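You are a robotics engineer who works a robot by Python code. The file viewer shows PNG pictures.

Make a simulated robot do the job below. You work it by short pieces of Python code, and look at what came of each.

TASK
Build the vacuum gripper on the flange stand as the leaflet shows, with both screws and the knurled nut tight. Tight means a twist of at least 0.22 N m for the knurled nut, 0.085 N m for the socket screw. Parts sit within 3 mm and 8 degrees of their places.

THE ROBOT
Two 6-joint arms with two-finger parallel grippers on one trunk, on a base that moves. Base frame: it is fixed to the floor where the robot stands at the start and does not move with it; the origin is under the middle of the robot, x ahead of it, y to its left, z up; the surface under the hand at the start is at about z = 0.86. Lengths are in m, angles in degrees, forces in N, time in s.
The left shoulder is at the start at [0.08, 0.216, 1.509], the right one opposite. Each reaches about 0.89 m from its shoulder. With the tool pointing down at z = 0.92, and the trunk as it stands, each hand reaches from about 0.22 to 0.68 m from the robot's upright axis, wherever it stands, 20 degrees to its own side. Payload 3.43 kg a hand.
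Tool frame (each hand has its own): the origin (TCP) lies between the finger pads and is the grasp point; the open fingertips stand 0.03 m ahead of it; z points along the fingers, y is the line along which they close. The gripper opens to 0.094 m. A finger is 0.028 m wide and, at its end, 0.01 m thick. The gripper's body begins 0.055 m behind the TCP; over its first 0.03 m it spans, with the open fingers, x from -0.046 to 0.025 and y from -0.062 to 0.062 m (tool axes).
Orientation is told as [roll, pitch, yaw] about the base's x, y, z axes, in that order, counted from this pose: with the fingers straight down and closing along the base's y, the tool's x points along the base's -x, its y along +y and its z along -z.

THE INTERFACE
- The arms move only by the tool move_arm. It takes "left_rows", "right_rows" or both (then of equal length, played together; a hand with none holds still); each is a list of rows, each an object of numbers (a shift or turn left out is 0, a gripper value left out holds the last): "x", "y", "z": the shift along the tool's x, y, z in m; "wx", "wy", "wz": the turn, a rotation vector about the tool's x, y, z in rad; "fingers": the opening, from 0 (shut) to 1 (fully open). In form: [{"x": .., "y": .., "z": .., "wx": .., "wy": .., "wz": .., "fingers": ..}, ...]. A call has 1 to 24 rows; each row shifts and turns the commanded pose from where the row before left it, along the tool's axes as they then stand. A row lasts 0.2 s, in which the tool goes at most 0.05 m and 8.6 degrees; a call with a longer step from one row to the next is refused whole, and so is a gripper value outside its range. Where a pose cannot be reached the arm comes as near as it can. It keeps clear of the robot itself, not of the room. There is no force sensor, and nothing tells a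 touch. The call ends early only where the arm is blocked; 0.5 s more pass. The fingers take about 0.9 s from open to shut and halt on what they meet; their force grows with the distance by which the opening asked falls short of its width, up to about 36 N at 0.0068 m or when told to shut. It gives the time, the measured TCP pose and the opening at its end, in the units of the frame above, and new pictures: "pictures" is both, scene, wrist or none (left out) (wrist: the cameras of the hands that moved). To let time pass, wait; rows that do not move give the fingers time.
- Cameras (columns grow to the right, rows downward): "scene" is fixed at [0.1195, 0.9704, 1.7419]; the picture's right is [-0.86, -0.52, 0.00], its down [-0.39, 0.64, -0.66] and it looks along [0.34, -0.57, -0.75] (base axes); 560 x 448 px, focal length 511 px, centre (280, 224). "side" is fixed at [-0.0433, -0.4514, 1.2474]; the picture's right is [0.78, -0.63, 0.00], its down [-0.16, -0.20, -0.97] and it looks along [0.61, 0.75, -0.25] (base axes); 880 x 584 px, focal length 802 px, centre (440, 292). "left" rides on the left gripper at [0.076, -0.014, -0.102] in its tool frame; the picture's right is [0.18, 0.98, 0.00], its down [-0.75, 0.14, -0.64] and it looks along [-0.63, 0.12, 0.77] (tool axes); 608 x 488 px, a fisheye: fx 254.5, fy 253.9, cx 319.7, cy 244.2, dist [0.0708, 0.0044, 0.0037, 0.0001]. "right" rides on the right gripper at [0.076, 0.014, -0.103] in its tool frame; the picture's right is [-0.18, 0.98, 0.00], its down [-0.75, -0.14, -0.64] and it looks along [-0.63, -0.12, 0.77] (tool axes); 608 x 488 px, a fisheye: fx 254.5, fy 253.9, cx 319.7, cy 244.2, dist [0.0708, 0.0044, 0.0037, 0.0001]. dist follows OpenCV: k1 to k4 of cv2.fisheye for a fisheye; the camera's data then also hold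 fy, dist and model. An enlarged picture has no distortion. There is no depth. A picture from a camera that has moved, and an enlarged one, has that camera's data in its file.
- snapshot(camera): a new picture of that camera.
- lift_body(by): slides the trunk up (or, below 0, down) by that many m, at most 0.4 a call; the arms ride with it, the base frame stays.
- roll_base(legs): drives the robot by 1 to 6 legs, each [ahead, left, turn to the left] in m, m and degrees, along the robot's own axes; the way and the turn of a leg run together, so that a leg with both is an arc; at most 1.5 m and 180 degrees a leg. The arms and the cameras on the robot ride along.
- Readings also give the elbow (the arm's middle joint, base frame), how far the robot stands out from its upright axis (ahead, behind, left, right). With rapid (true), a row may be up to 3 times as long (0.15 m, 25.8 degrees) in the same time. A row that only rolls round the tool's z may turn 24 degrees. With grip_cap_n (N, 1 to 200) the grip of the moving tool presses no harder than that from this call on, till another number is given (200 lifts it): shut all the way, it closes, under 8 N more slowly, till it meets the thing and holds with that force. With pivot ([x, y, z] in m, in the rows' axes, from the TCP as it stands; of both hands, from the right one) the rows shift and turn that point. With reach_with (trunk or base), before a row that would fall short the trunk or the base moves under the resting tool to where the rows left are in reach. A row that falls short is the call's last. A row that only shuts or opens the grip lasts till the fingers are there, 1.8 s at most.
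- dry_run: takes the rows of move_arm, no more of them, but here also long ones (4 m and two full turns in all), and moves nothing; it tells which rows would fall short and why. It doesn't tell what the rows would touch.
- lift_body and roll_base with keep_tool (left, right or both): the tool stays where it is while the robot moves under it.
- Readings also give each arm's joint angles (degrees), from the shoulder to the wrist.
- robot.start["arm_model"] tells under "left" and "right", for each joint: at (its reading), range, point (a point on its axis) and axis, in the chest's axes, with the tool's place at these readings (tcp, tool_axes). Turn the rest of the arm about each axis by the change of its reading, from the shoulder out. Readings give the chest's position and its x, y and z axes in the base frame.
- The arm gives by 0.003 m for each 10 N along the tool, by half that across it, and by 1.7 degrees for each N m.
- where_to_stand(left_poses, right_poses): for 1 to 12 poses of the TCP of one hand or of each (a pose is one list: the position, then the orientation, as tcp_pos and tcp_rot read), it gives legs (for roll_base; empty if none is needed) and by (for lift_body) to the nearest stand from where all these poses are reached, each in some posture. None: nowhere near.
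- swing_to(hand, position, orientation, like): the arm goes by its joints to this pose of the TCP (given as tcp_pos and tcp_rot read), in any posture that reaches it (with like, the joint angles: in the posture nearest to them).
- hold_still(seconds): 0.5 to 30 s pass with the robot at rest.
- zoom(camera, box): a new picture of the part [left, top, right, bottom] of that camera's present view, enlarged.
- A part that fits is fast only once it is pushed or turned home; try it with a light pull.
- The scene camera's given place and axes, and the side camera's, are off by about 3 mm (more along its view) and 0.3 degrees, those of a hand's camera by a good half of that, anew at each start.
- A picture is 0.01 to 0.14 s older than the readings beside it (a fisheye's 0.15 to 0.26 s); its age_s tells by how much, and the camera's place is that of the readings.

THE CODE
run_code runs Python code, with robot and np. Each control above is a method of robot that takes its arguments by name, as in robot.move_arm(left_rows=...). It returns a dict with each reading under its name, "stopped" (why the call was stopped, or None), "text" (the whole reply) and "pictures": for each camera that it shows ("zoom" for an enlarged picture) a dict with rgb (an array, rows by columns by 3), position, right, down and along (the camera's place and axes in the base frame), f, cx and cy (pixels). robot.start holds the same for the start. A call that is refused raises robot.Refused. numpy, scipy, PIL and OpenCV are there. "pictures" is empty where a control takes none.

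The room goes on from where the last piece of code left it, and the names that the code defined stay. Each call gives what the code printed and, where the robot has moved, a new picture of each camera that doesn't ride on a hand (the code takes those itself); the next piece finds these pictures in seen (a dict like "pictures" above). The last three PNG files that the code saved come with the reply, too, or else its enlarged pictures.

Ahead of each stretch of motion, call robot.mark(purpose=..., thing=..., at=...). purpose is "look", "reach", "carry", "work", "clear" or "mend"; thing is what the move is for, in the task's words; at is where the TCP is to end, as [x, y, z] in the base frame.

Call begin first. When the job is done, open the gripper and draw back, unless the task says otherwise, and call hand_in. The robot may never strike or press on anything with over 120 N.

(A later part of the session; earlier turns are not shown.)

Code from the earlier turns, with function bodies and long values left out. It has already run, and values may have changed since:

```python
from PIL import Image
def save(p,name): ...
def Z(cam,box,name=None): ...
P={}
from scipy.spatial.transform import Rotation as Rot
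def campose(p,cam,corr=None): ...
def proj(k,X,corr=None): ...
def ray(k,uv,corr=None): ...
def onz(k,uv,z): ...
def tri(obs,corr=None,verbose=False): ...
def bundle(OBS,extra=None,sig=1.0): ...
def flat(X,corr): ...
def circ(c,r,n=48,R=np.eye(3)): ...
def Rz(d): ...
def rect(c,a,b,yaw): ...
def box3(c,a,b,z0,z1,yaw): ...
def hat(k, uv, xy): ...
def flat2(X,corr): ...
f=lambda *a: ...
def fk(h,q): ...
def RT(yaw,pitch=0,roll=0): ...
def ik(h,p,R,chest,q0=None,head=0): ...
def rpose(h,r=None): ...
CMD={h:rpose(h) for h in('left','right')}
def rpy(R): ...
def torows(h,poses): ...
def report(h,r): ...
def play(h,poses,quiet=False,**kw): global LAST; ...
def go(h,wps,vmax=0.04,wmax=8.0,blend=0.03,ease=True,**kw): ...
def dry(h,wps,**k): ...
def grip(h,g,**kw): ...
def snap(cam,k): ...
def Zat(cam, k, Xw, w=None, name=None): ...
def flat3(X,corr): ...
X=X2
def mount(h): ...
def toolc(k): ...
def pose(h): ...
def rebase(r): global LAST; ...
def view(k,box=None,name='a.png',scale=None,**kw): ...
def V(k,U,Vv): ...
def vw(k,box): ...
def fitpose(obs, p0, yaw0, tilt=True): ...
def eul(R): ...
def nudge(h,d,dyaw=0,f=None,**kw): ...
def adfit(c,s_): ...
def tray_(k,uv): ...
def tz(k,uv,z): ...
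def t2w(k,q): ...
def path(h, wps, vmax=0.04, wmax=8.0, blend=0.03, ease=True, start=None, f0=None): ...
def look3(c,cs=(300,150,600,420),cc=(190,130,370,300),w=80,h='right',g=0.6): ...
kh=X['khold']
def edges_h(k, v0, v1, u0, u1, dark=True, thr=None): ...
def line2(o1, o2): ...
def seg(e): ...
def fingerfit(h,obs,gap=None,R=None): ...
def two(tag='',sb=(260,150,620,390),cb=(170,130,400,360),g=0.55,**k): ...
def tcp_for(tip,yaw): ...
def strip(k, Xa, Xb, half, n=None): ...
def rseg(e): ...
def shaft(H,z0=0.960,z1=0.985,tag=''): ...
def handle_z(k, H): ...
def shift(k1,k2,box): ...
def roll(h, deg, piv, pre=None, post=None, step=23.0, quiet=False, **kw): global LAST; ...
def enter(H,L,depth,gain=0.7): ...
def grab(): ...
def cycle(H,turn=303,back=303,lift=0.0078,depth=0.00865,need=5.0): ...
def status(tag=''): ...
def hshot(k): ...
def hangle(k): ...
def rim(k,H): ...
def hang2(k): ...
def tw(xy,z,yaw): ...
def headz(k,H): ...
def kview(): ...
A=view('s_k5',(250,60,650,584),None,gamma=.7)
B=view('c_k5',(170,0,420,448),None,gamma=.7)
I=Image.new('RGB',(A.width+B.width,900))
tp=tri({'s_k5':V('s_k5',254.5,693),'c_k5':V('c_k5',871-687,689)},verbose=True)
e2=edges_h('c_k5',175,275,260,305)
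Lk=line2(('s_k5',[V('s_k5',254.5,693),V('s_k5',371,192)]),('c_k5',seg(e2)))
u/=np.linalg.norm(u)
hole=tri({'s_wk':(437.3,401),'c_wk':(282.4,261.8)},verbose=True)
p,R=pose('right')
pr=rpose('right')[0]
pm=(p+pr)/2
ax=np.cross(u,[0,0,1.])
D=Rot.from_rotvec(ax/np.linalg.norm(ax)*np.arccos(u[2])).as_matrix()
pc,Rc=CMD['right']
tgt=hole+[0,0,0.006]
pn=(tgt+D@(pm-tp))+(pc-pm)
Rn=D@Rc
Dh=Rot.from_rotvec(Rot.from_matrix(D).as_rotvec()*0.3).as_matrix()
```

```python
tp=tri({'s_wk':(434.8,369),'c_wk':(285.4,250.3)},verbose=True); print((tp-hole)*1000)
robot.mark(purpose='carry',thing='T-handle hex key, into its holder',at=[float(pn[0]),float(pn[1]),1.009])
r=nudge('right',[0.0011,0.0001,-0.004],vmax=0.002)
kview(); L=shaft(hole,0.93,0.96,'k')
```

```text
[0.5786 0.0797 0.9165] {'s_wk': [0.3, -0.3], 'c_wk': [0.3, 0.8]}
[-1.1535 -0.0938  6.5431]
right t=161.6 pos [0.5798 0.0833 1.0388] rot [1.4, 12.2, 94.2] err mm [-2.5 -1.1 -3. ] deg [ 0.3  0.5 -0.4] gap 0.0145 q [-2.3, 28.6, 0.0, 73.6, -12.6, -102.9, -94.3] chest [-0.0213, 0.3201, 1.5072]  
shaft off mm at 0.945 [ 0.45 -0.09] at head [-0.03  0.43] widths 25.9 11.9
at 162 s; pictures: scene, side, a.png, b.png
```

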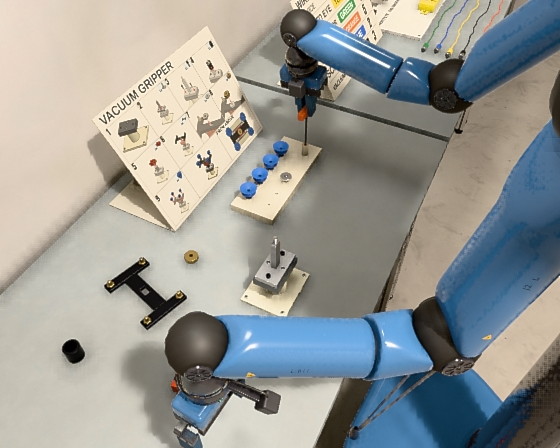

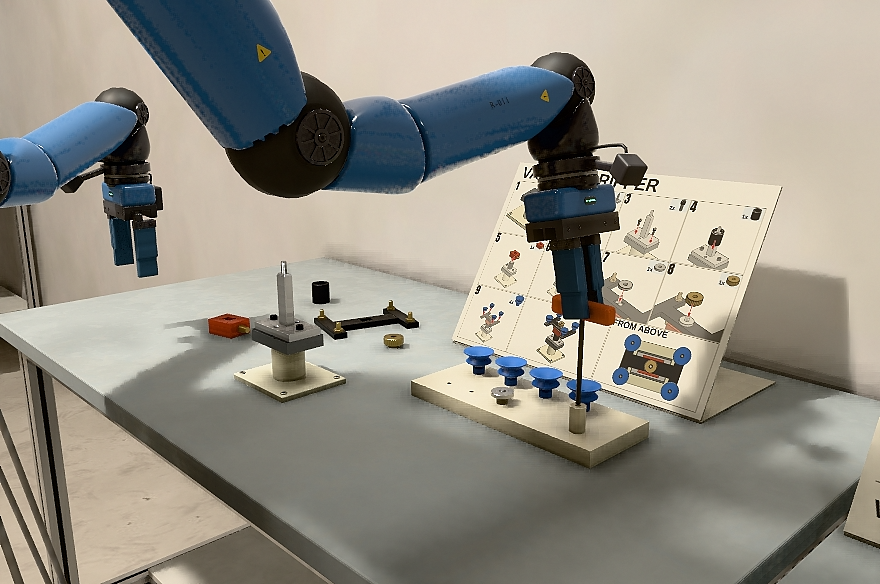

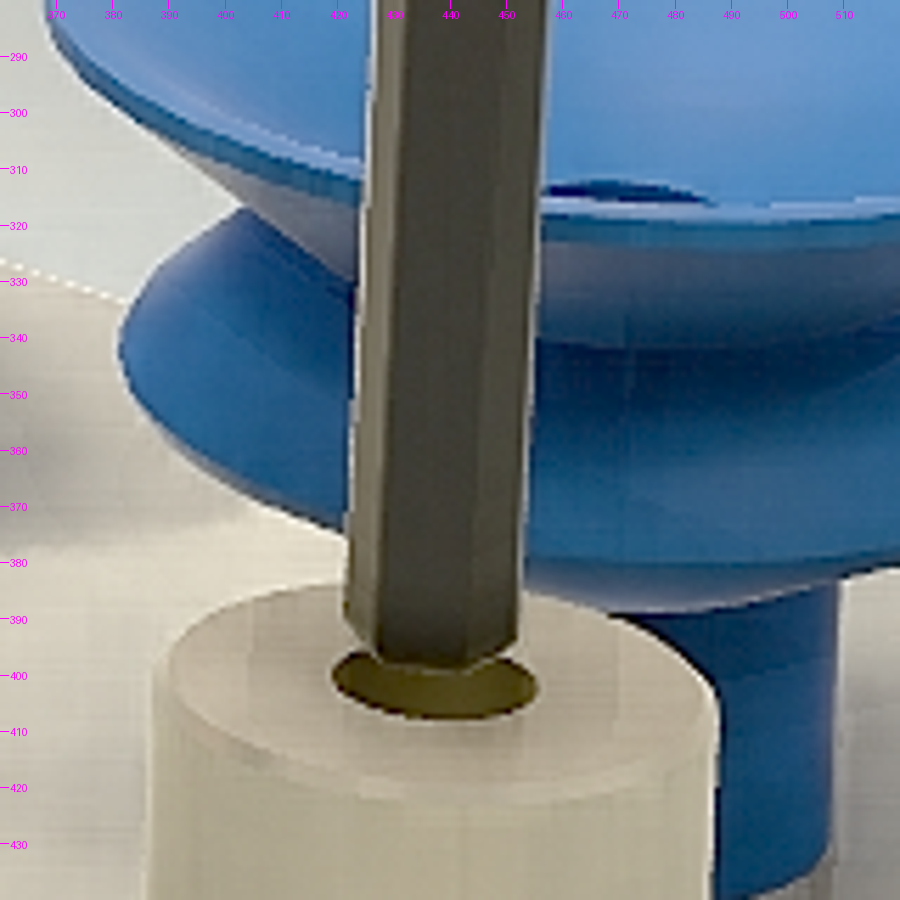

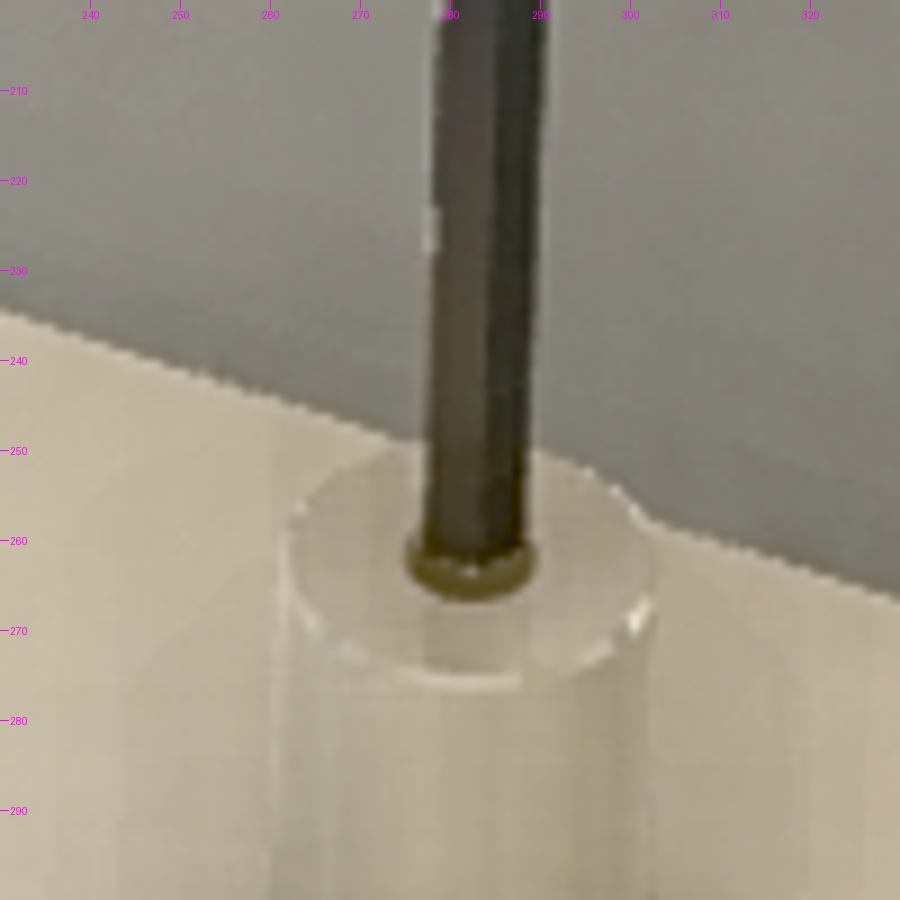

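```python
r=nudge('right',[0.0,-0.0001,-0.007],vmax=0.002)
kview(); Zat('side','s_k5',kh+[0,0.01,0.055],220); view('s_k5',(250,60,650,584),'c.png',gamma=.7)
```

```text
right t=162.9 pos [0.5806 0.0838 1.0337] rot [1.3, 12.2, 94.2] err mm [-1.7 -0.5 -1.1] deg [ 0.3  0.4 -0.4] gap 0.0145 q [-2.3, 28.5, 0.0, 72.7, -12.5, -101.9, -94.1] chest [-0.0214, 0.3201, 1.5072]
at 163 s; pictures: scene, side, a.png, b.png, c.png
```

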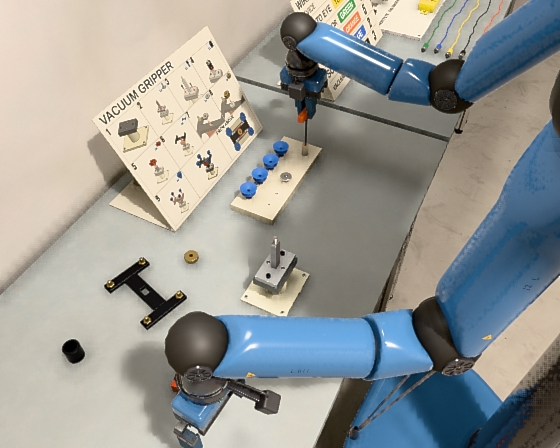

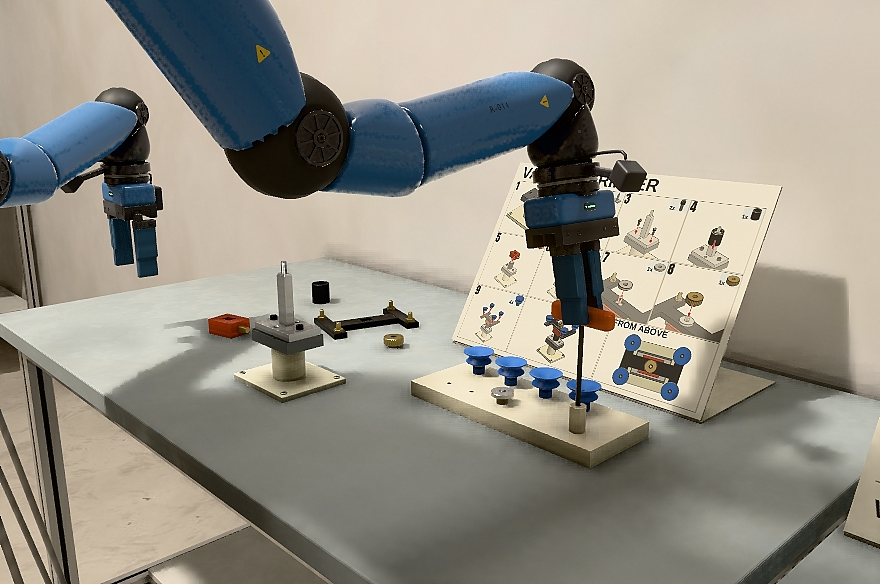

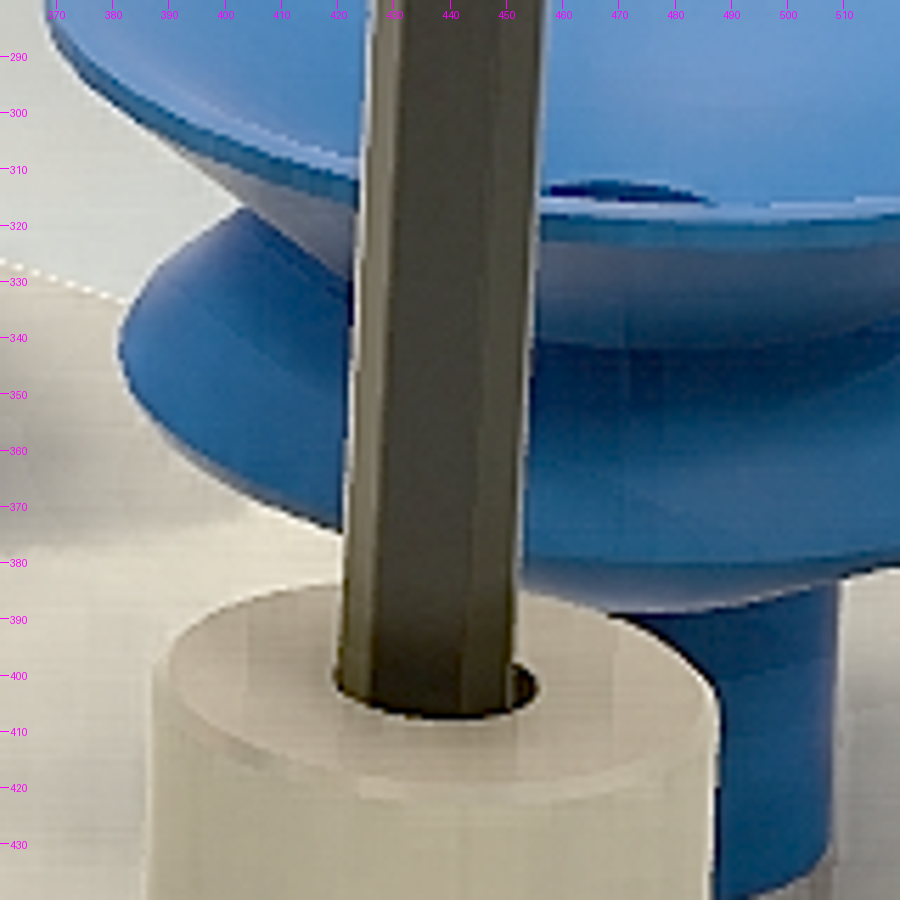

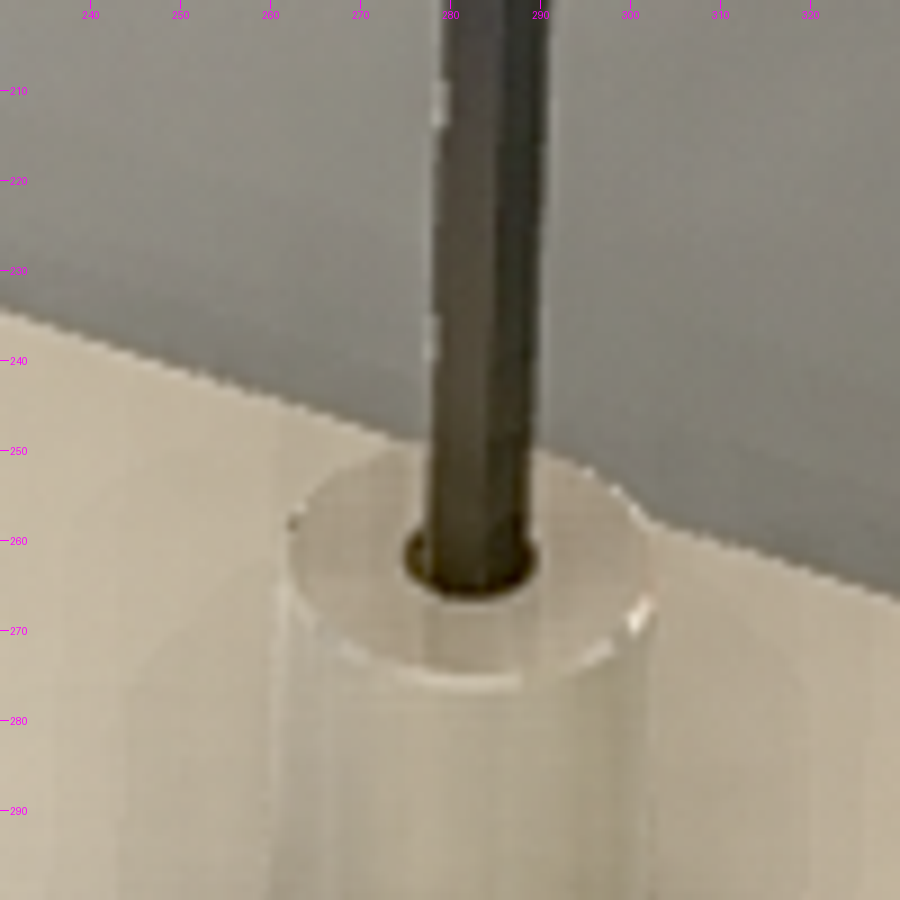

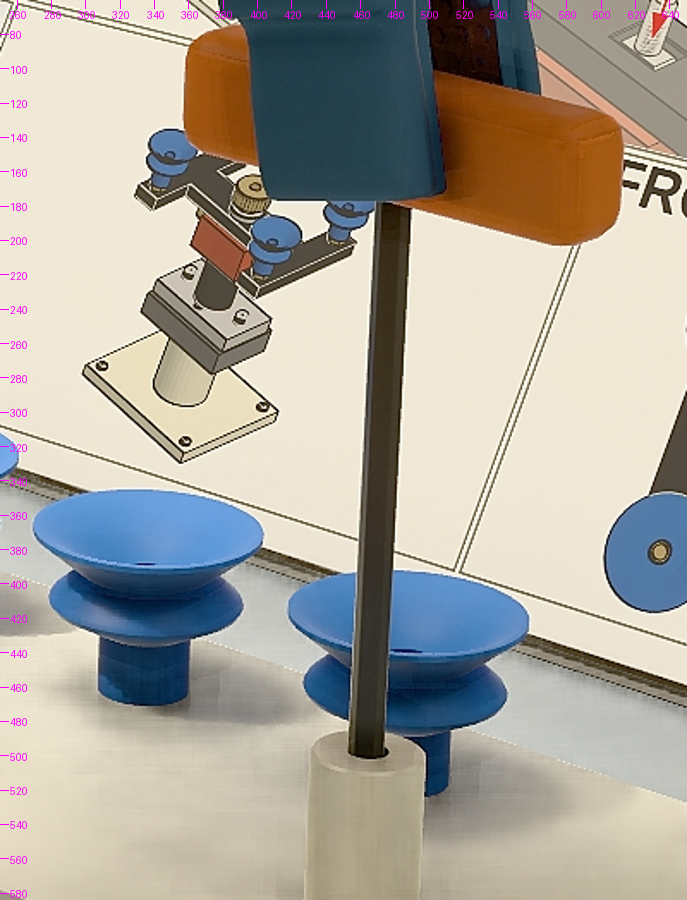

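```python
r=nudge('right',[-0.0008,0.0005,-0.0255],vmax=0.006)
robot.mark(purpose='clear',thing='T-handle hex key',at=[0.56,0.02,1.13])
r=grip('right',0.045)
p,R=CMD['right']
Rw=RT(-10,-15)
print('fingers point',Rw[:,2])
ch=np.array([-0.02,0.50,1.508])
for n,h,q,Q in [('sleeve','left',[.677,.784,.905+.14],RT(6)),('frame','left',[.659,.61,.8915+.14],RT(-12)),('nut','left',[.63,.492,.8915+.14],RT(-20)),('red','left',[.467,.714,.8925],RT(-72.4)),('stand','left',[.436,.46,1.068],RT(-85.6)),
   ('washer','right',[.565,.19,.92],Rw),('stand','right',[.43,.46,1.07],RT(20,-15)),('cup4','right',[.625,.118,.925],RT(-16,-15)),('cup1','right',[.612,.285,.925],RT(0,-15)),('nip','right',[.395,.396,1.085],RT(15,-15)),('nip','right',[.465,.526,1.085],RT(25,-15))]:
    print(n,ik(h,q,Q,ch))
w=[(p+[0,0.005,0.05],None),([0.57,0.05,1.105],RT(45,-5)),([0.56,0.015,1.13],Rw)]
dry('right',w)
```

```text
right t=164.4 pos [0.5801 0.0854 1.0078] rot [1.0, 12.3, 94.2] err mm [-1.4  0.6 -1.5] deg [ 0.3  0.1 -0.3] gap 0.0145 q [-2.4, 27.9, 0.0, 69.1, -12.5, -97.6, -93.1] chest [-0.0215, 0.3202, 1.5073]  
right t=165.2 pos [0.578  0.0851 1.0051] rot [1.0, 12.4, 94.2] err mm [-3.5  0.3 -4.2] deg [ 0.2  0.1 -0.3] gap 0.0445 q [-2.4, 27.7, 0.0, 69.3, -12.5, -97.5, -93.0] chest [-0.0213, 0.3202, 1.5072]  
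fingers point [ 0.2549 -0.0449 -0.9659]
sleeve (array([  6.3,  51.7,   0. ,  33.6,   0. , -85.3,  -0.3]), 0.0)
frame (array([-10. ,  47.9,   0. ,  38.7,   0. , -86.6,  -2. ]), 0.0)
nut (array([-21.4,  49.3,   0. ,  35.8,   0. , -85.2,   1.4]), 0.0)
red (array([ -0.2,   8.9,   0. ,  77.2,   0. , -86.1, -72.2]), 0.0)
stand (array([ -34.2,   18.5,    0. ,   95.8,    0. , -114.3,  -51.4]), 0.0)
washer (array([ 10.6,  17.8,   0. ,  68.6,   0.2, -71.4,  -0.7]), 0.0)
stand (array([ -26.2,    3.7,    0. ,  114.8,   -1.6, -103.6,    5.6]), 0.0)
cup4 (array([ 16.4,  34.3,   0. ,  42.9,   0.1, -62.2,  -0.5]), 0.0)
cup1 (array([ -0.1,  25.2,   0. ,  58.2,  -0. , -68.4,   0.1]), 0.0)
nip (array([ -19. ,   -3.9,    0. ,  126.2,   -1.1, -107.4,    3.6]), 0.0)
nip (array([ -31.6,   13.7,    0. ,  104.6,   -1.7, -103.4,    5.9]), 0.0)
every row is in reach
at 165 s; pictures: scene, side
```

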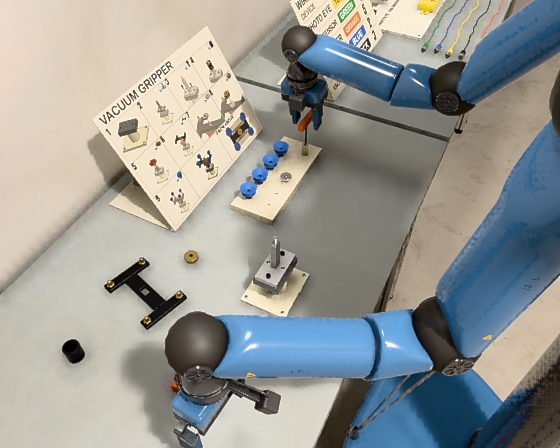

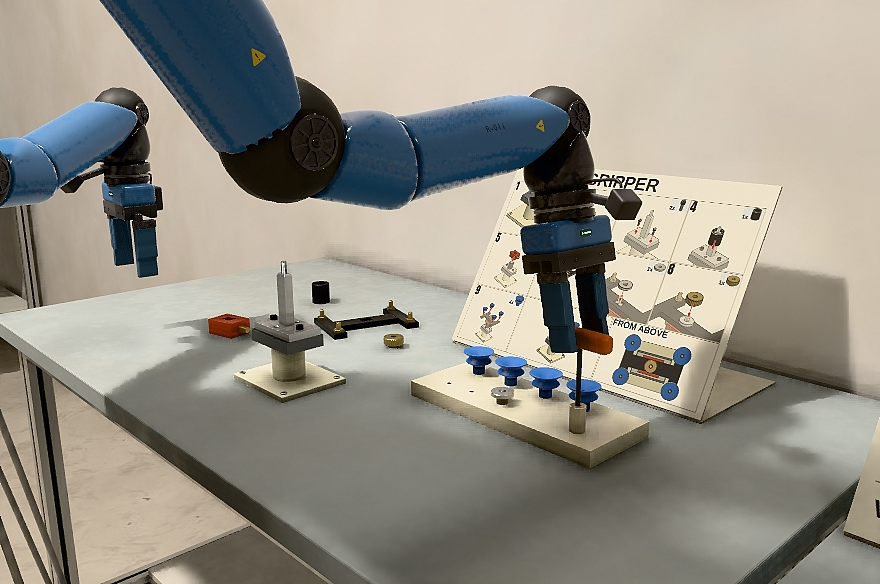

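```python
w=[(p+[0,0.005,0.05],None),([0.57,0.05,1.105],RT(45,-5)),([0.555,-0.005,1.135],Rw)]
r=go('right',w)
slv=X['slv']; print(slv)
robot.mark(purpose='reach',thing='black sleeve',at=[float(slv[0]),float(slv[1]),0.905])
r=robot.roll_base(legs=[[0.003,0.20,0]]); print(r['text']); rebase(r)
pose('left'); pose('right')
Zat('scene','c_slv2',slv,94); view('c_slv2',(200,150,360,310),'a.png',gamma=.45,grid=10)
Zat('side','s_slv2',slv,147); view('s_slv2',(360,230,530,450),'b.png',gamma=.45,grid=10)
```

```text
right t=168.9 pos [ 0.5523 -0.0048  1.1315] rot [0.4, -14.6, -10.3] err mm [-2.7  0.2 -3.5] deg [ 0.5  0.3 -0.2] gap 0.0445 q [13.1, 21.7, 0.0, 101.8, 1.1, -108.8, -2.1] chest [-0.0215, 0.3202, 1.5072]  
[0.6777 0.7842 0.8956]
time: 170.8
left_tcp_pos: [0.3496, 0.9705, 1.0015]
left_tcp_rot: [0.2, 0.0, 0.2]
left_finger_gap: 0.0938
left_joint angles: [39.1, 4.0, 0.0, 102.6, 0.0, -106.6, -39.1]
left_elbow: [0.1072, 0.7743, 1.1516]
right_tcp_pos: [0.5542, 0.1926, 1.1309]
right_tcp_rot: [0.7, -14.7, -10.3]
right_finger_gap: 0.0445
right_joint angles: [13.1, 21.7, 0.0, 101.7, 1.1, -108.8, -2.2]
right_elbow: [0.2236, 0.2667, 1.1868]
trunk travel left (down, up): [-0.84, 0.0]
robot x, y, heading: [-0.0195, 0.5156, 0.3]
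stands out: [0.605, 0.351, 0.512, 0.38]
chest position: [-0.0195, 0.5149, 1.5083]
chest axes: [[1.0, 0.0041, -0.0003], [-0.0041, 1.0, 0.0034], [0.0003, -0.0034, 1.0]]
left cam-pose [0.351  0.9716 1.0022] [0.23 0.11 0.32] - cmd mm [-0.9  5.   0.2] deg [0.23 0.11 0.1 ]
right cam-pose [0.5542 0.1921 1.1303] [  0.61 -14.58 -10.21] - cmd mm [-3.2  1.7 -5.8] deg [ 0.66  0.31 -0.12]
at 171 s; pictures: scene, side, a.png, b.png
```

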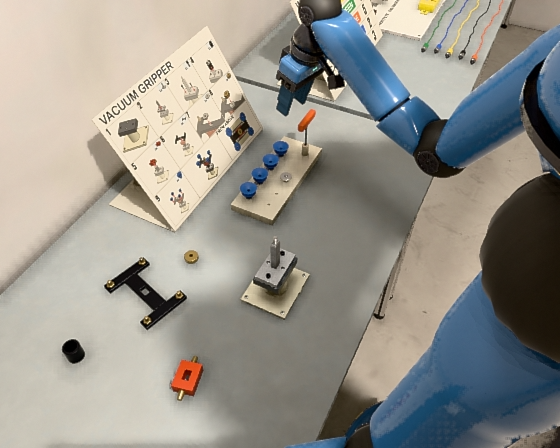

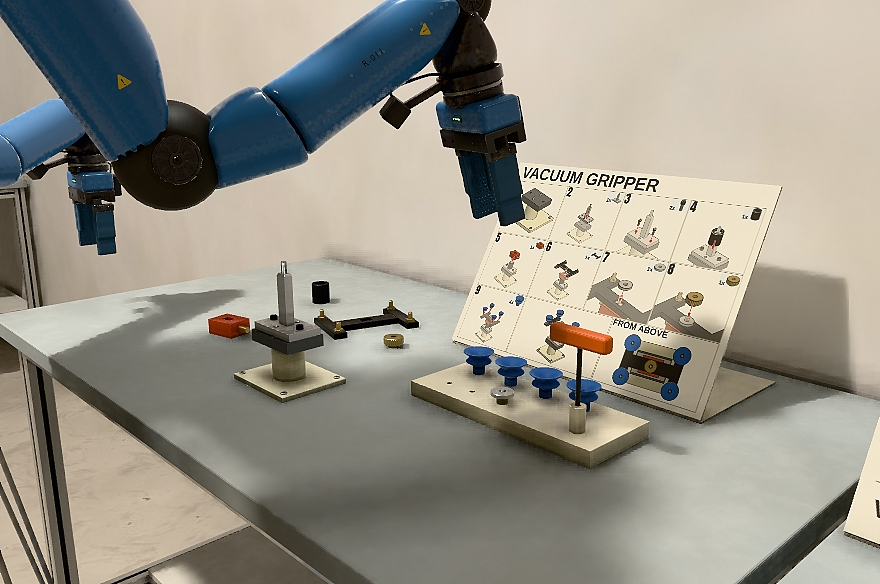

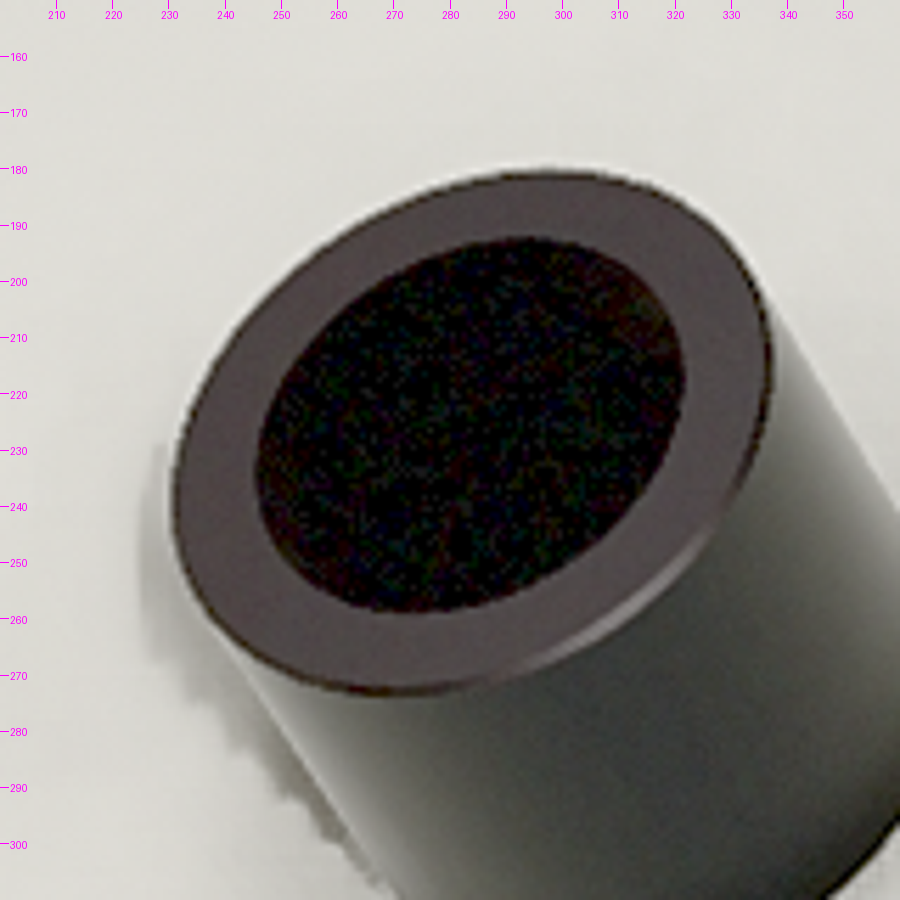

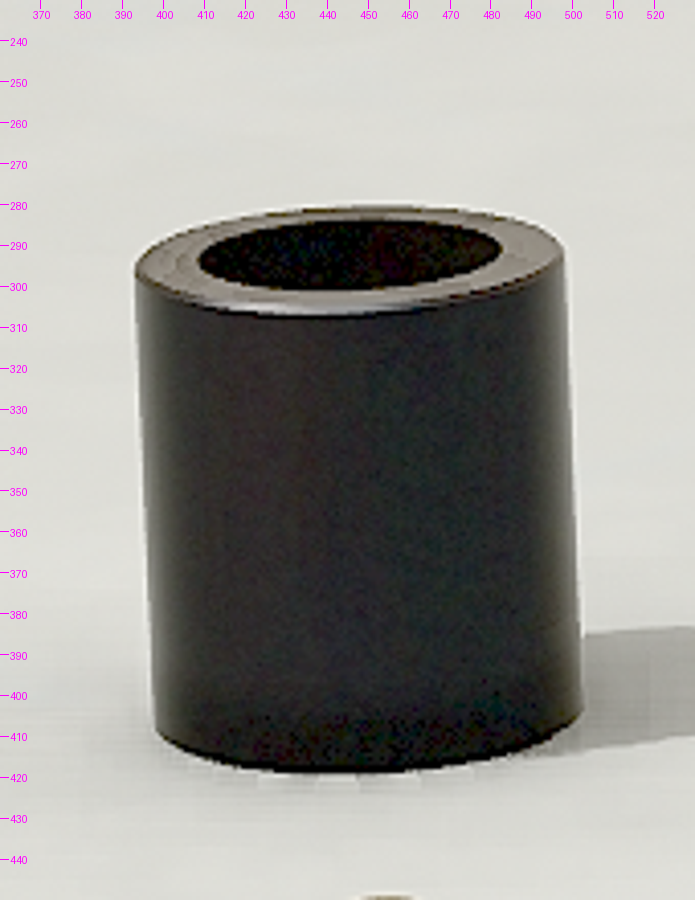

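```python
slv=tri({'s_slv2':(445.5,292.3),'c_slv2':(283.5,225.7)},verbose=True)
CMD['left']=(np.array([0.3505,0.9725,1.001]),RT(0.25))
w=[([slv[0],slv[1],1.075],RT(-6),0.055)]
r=go('left',w)
r=robot.lift_body(by=-0.13); rebase(r); report('left',r); report('right',r)
pose('left')
Zat('left','L_s',slv,150); view('L_s',None,'a.png',gamma=.6,grid=50)
Zat('side','s_s',slv+[0,0,0.01],147); view('s_s',(300,150,620,460),'b.png',gamma=.6)
Zat('scene','c_s',slv+[0,0,0.01],94); view('c_s',None,'c.png',gamma=.6,grid=50)
```

```text
[0.678  0.7841 0.8951] {'s_slv2': [0.2, -0.1], 'c_slv2': [0.1, 0.2]}
left t=173.5 pos [0.6786 0.787  1.0745] rot [-0.2, 0.2, -5.9] err mm [ 0.6  2.9 -0.5] deg [-0.2  0.2  0.1] gap 0.055 q [4.5, 50.4, 0.0, 41.4, 0.1, -92.0, -10.6] chest [-0.0195, 0.5197, 1.508]  
left t=175.6 pos [0.6768 0.7876 0.9448] rot [-0.3, 0.1, -5.9] err mm [-1.2  3.1 -1.7] deg [-0.3  0.1  0.1] gap 0.055 q [4.5, 50.2, 0.0, 41.8, 0.2, -92.0, -10.7] chest [-0.0195, 0.5201, 1.3795]  
right t=175.6 pos [0.5546 0.1962 1.0012] rot [0.4, -14.8, -10.2] err mm [-2.8  5.5 -6.4] deg [ 0.4  0.1 -0.2] gap 0.0445 q [13.1, 21.6, 0.0, 101.7, 1.1, -108.7, -2.2] chest [-0.0195, 0.5201, 1.3795]  
left cam-pose [0.6764 0.7873 0.9454] [-0.2   0.13 -5.83] - cmd mm [-1.6  2.7 -1.1] deg [-0.18  0.15  0.17]
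at 176 s; pictures: scene, side, a.png, b.png, c.png
```

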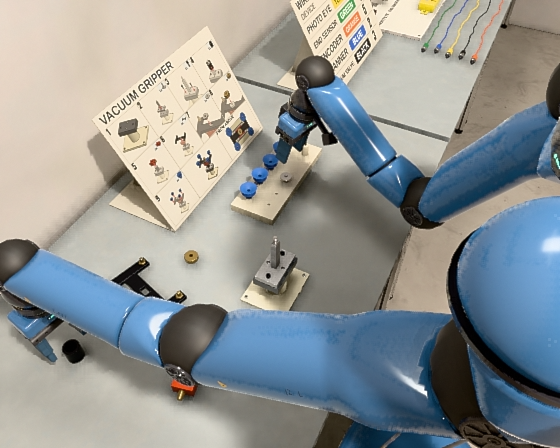

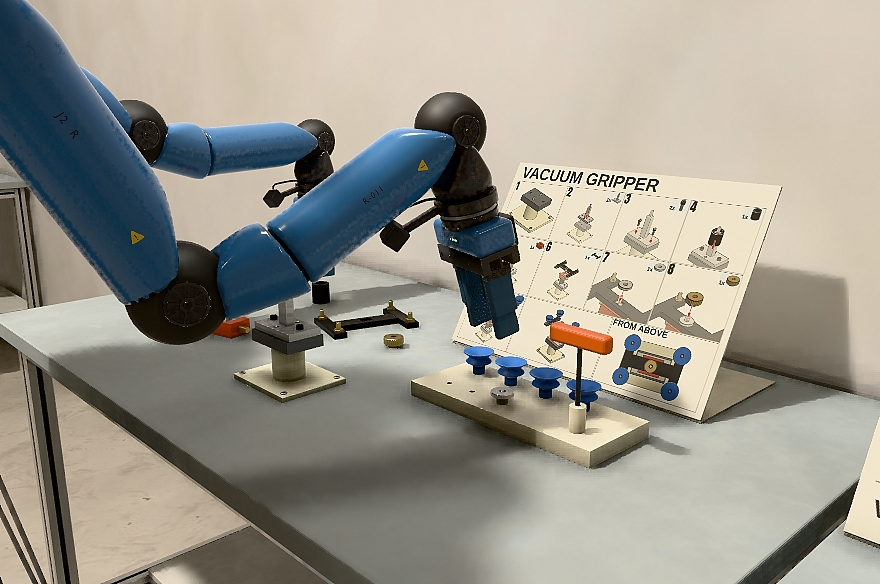

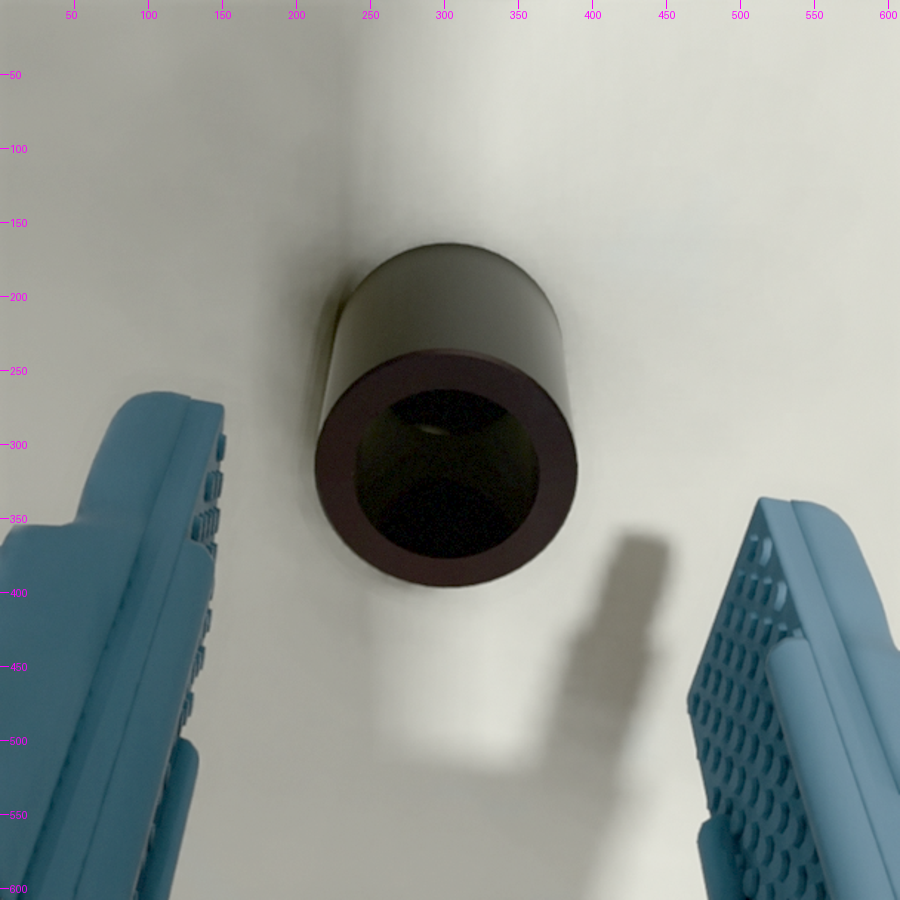

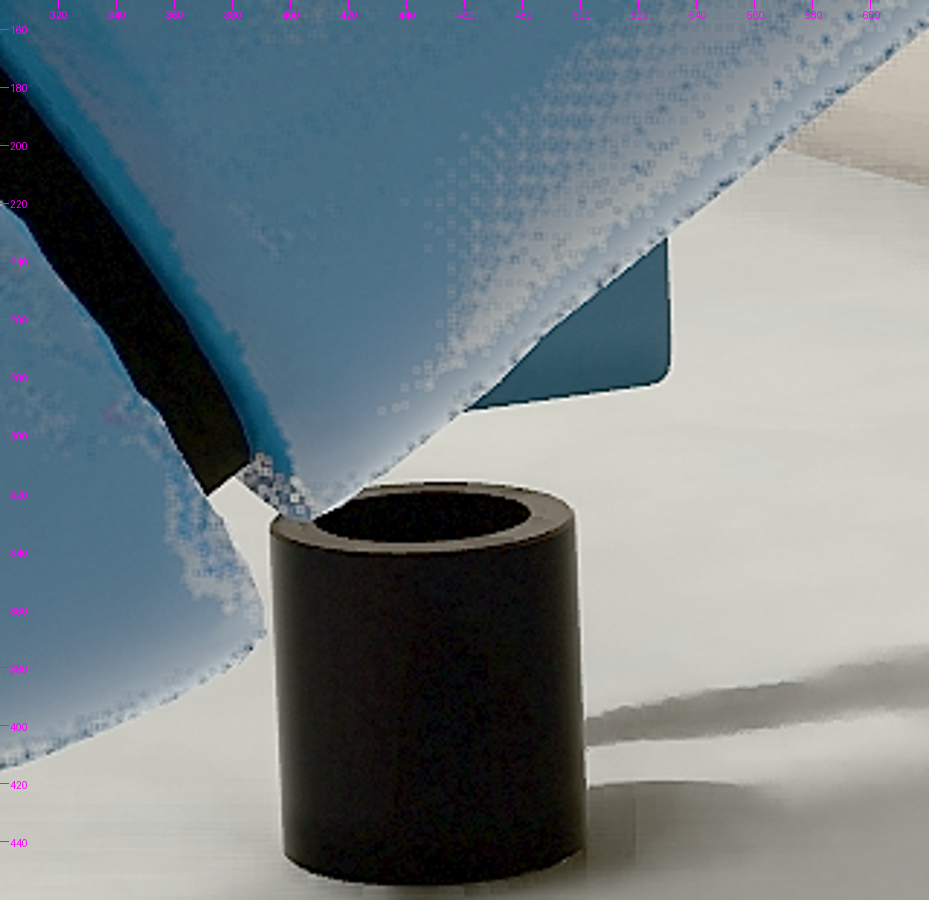

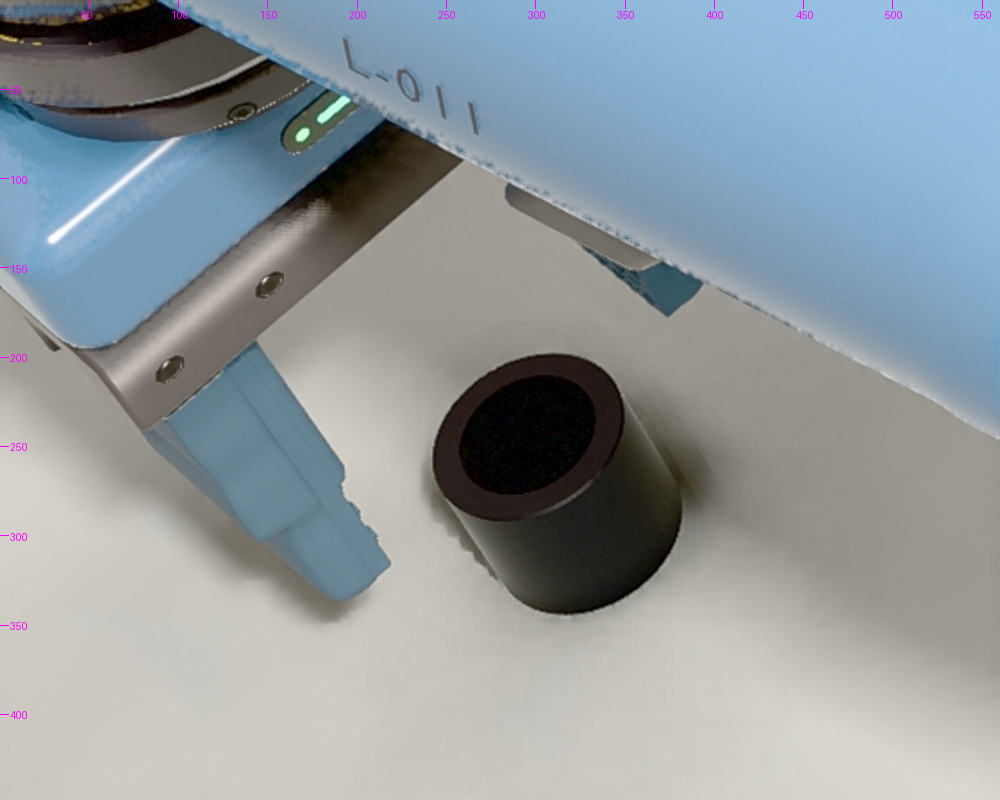

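```python
print(tz('L_s',(150,272),.0295),tz('L_s',(515,336),.0295),tz('L_s',(465,475),.0295))
p,R=toolc('L_s'); print(R.T@(slv-p), tz('L_s',(302,320),p[2]-slv[2]))
fingerfit('left',[('c_s',1,-1,V('c_s',668,317)),('c_s',1,1,V('c_s',391,563))])
```

```text
[ 0.0132 -0.0289  0.0295] [0.013  0.0279 0.0295] [-0.0145  0.0279  0.0295]
[-0.002  -0.0028  0.0502] [-0.001  -0.0037  0.0502]
tcp [0.6775 0.7873 0.9452] [-0.2   0.13 -5.83] [-0.2 -0.3  0.2  0.2]
at 176 s; pictures: none, as the robot has not moved
```

```python
p,R=CMD['left']
r=go('left',[(p+[0.0005,-0.003,-0.015],None,0.044),(p+[0.0005,-0.003,-0.045],None)],vmax=0.02,blend=0.005)
r=grip('left',0.0)
Zat('left','L_s',slv,150); view('L_s',None,'a.png',gamma=.6,grid=50); pose('left')
col=np.array([0.4362,0.4603,1.0245])
robot.mark(purpose='carry',thing='black sleeve',at=[0.4362,0.4603,0.98])
r=robot.lift_body(by=0.13); rebase(r); report('left',r); print(r['trunk travel left (down, up)'])
```

```text
left t=177.3 pos [0.6791 0.7842 0.8999] rot [-0.3, 0.1, -5.9] err mm [ 0.6  2.7 -1.6] deg [-0.3  0.1  0.1] gap 0.0442 q [4.2, 54.0, 0.0, 26.0, 0.2, -80.0, -10.4] chest [-0.0192, 0.5201, 1.3794]  
left t=178.2 pos [0.6792 0.7823 0.8999] rot [-0.3, 0.1, -5.9] err mm [ 0.7  0.8 -1.6] deg [-0.3  0.1  0.1] gap 0.0306 q [4.1, 54.3, 0.0, 25.4, 0.2, -79.8, -10.2] chest [-0.0193, 0.5201, 1.3794]  
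left cam-pose [0.6786 0.7821 0.9   ] [-0.25  0.07 -5.85] - cmd mm [ 0.1  0.6 -1.5] deg [-0.24  0.09  0.15]
left t=180.3 pos [0.678  0.7828 1.0302] rot [-0.3, 0.1, -5.9] err mm [0.3 0.2 1.2] deg [-0.3  0.1  0.1] gap 0.0306 q [4.1, 54.0, 0.0, 26.4, 0.2, -80.5, -10.2] chest [-0.0201, 0.5212, 1.5069]  
[-0.84, 0.0]
at 180 s; pictures: scene, side, a.png
```

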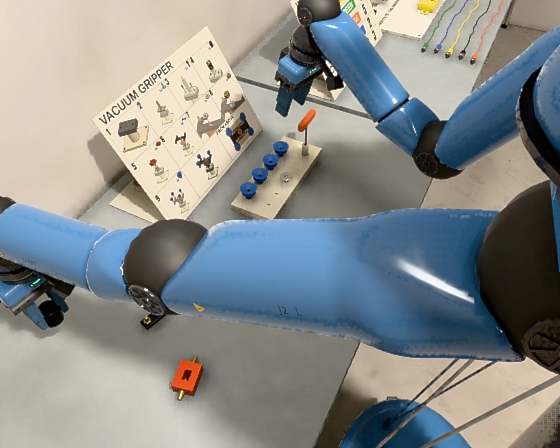

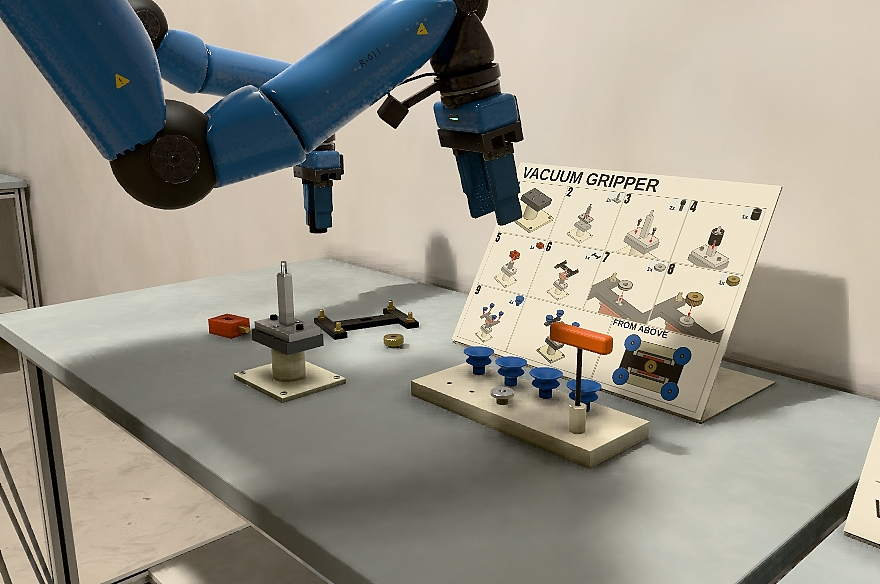

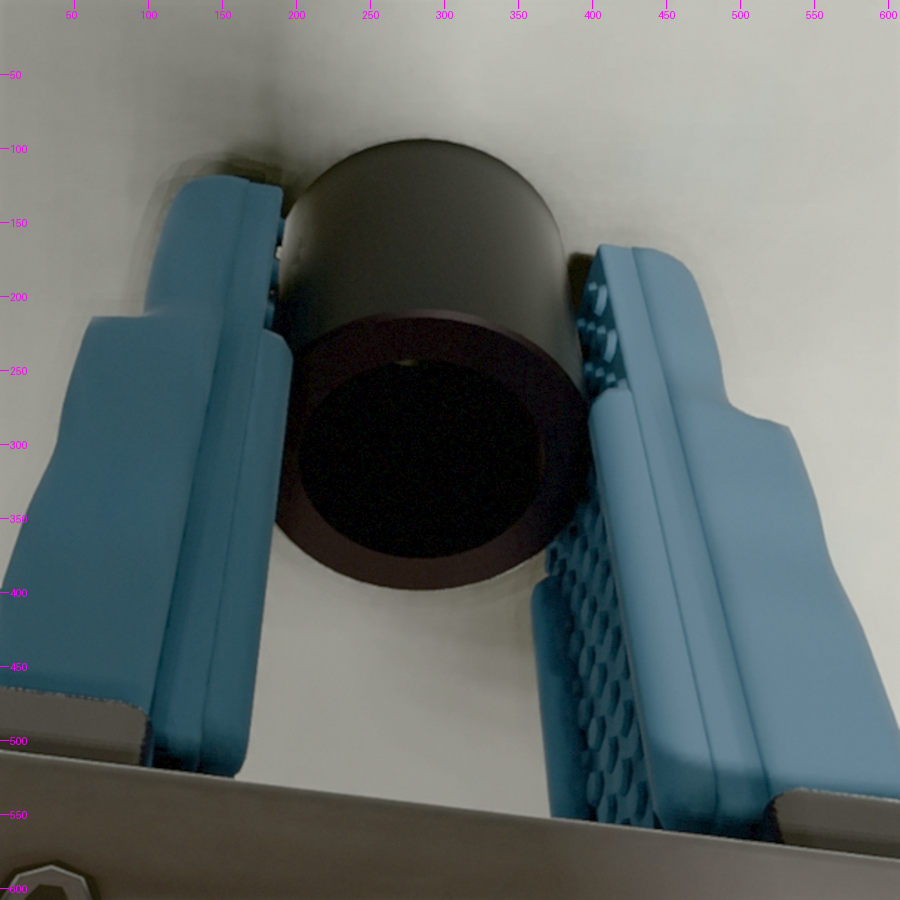

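```python
w=[([0.53,0.585,1.074],RT(-28)),([col[0],col[1],1.072],RT(-40))]
dry('left',w)
r=go('left',w); pose('left')
TS=[215,215,362,313]; TC=[228,190,322,265]
def top(sb=(280,130,560,420),cb=(180,150,400,400),g=0.6,h='left',w=130,c=None,**k):
    P['s_t']=Z('side',TS); P['c_t']=Z('scene',TC)
    view('s_t',sb,'a.png',gamma=g,**k); view('c_t',cb,'b.png',gamma=g,**k)
    H=h[0].upper()+'_t'; Zat(h,H,col if c is None else c,w); view(H,None,'c.png',gamma=g,grid=50)
top()
```

```text
every row is in reach
left t=183.3 pos [0.4361 0.4594 1.073 ] rot [-0.1, -0.1, -40.1] err mm [-0.1 -0.9  1. ] deg [-0.1 -0.  -0.1] gap 0.0306 q [-36.5, 20.6, 0.0, 93.6, 0.1, -114.1, -3.9] chest [-0.0197, 0.5213, 1.5069]  
left cam-pose [0.4363 0.4595 1.073 ] [ -0.18  -0.13 -40.16] - cmd mm [ 0.1 -0.8  1. ] deg [-0.22  0.01 -0.16]
at 183 s; pictures: scene, side, a.png, b.png, c.png
```

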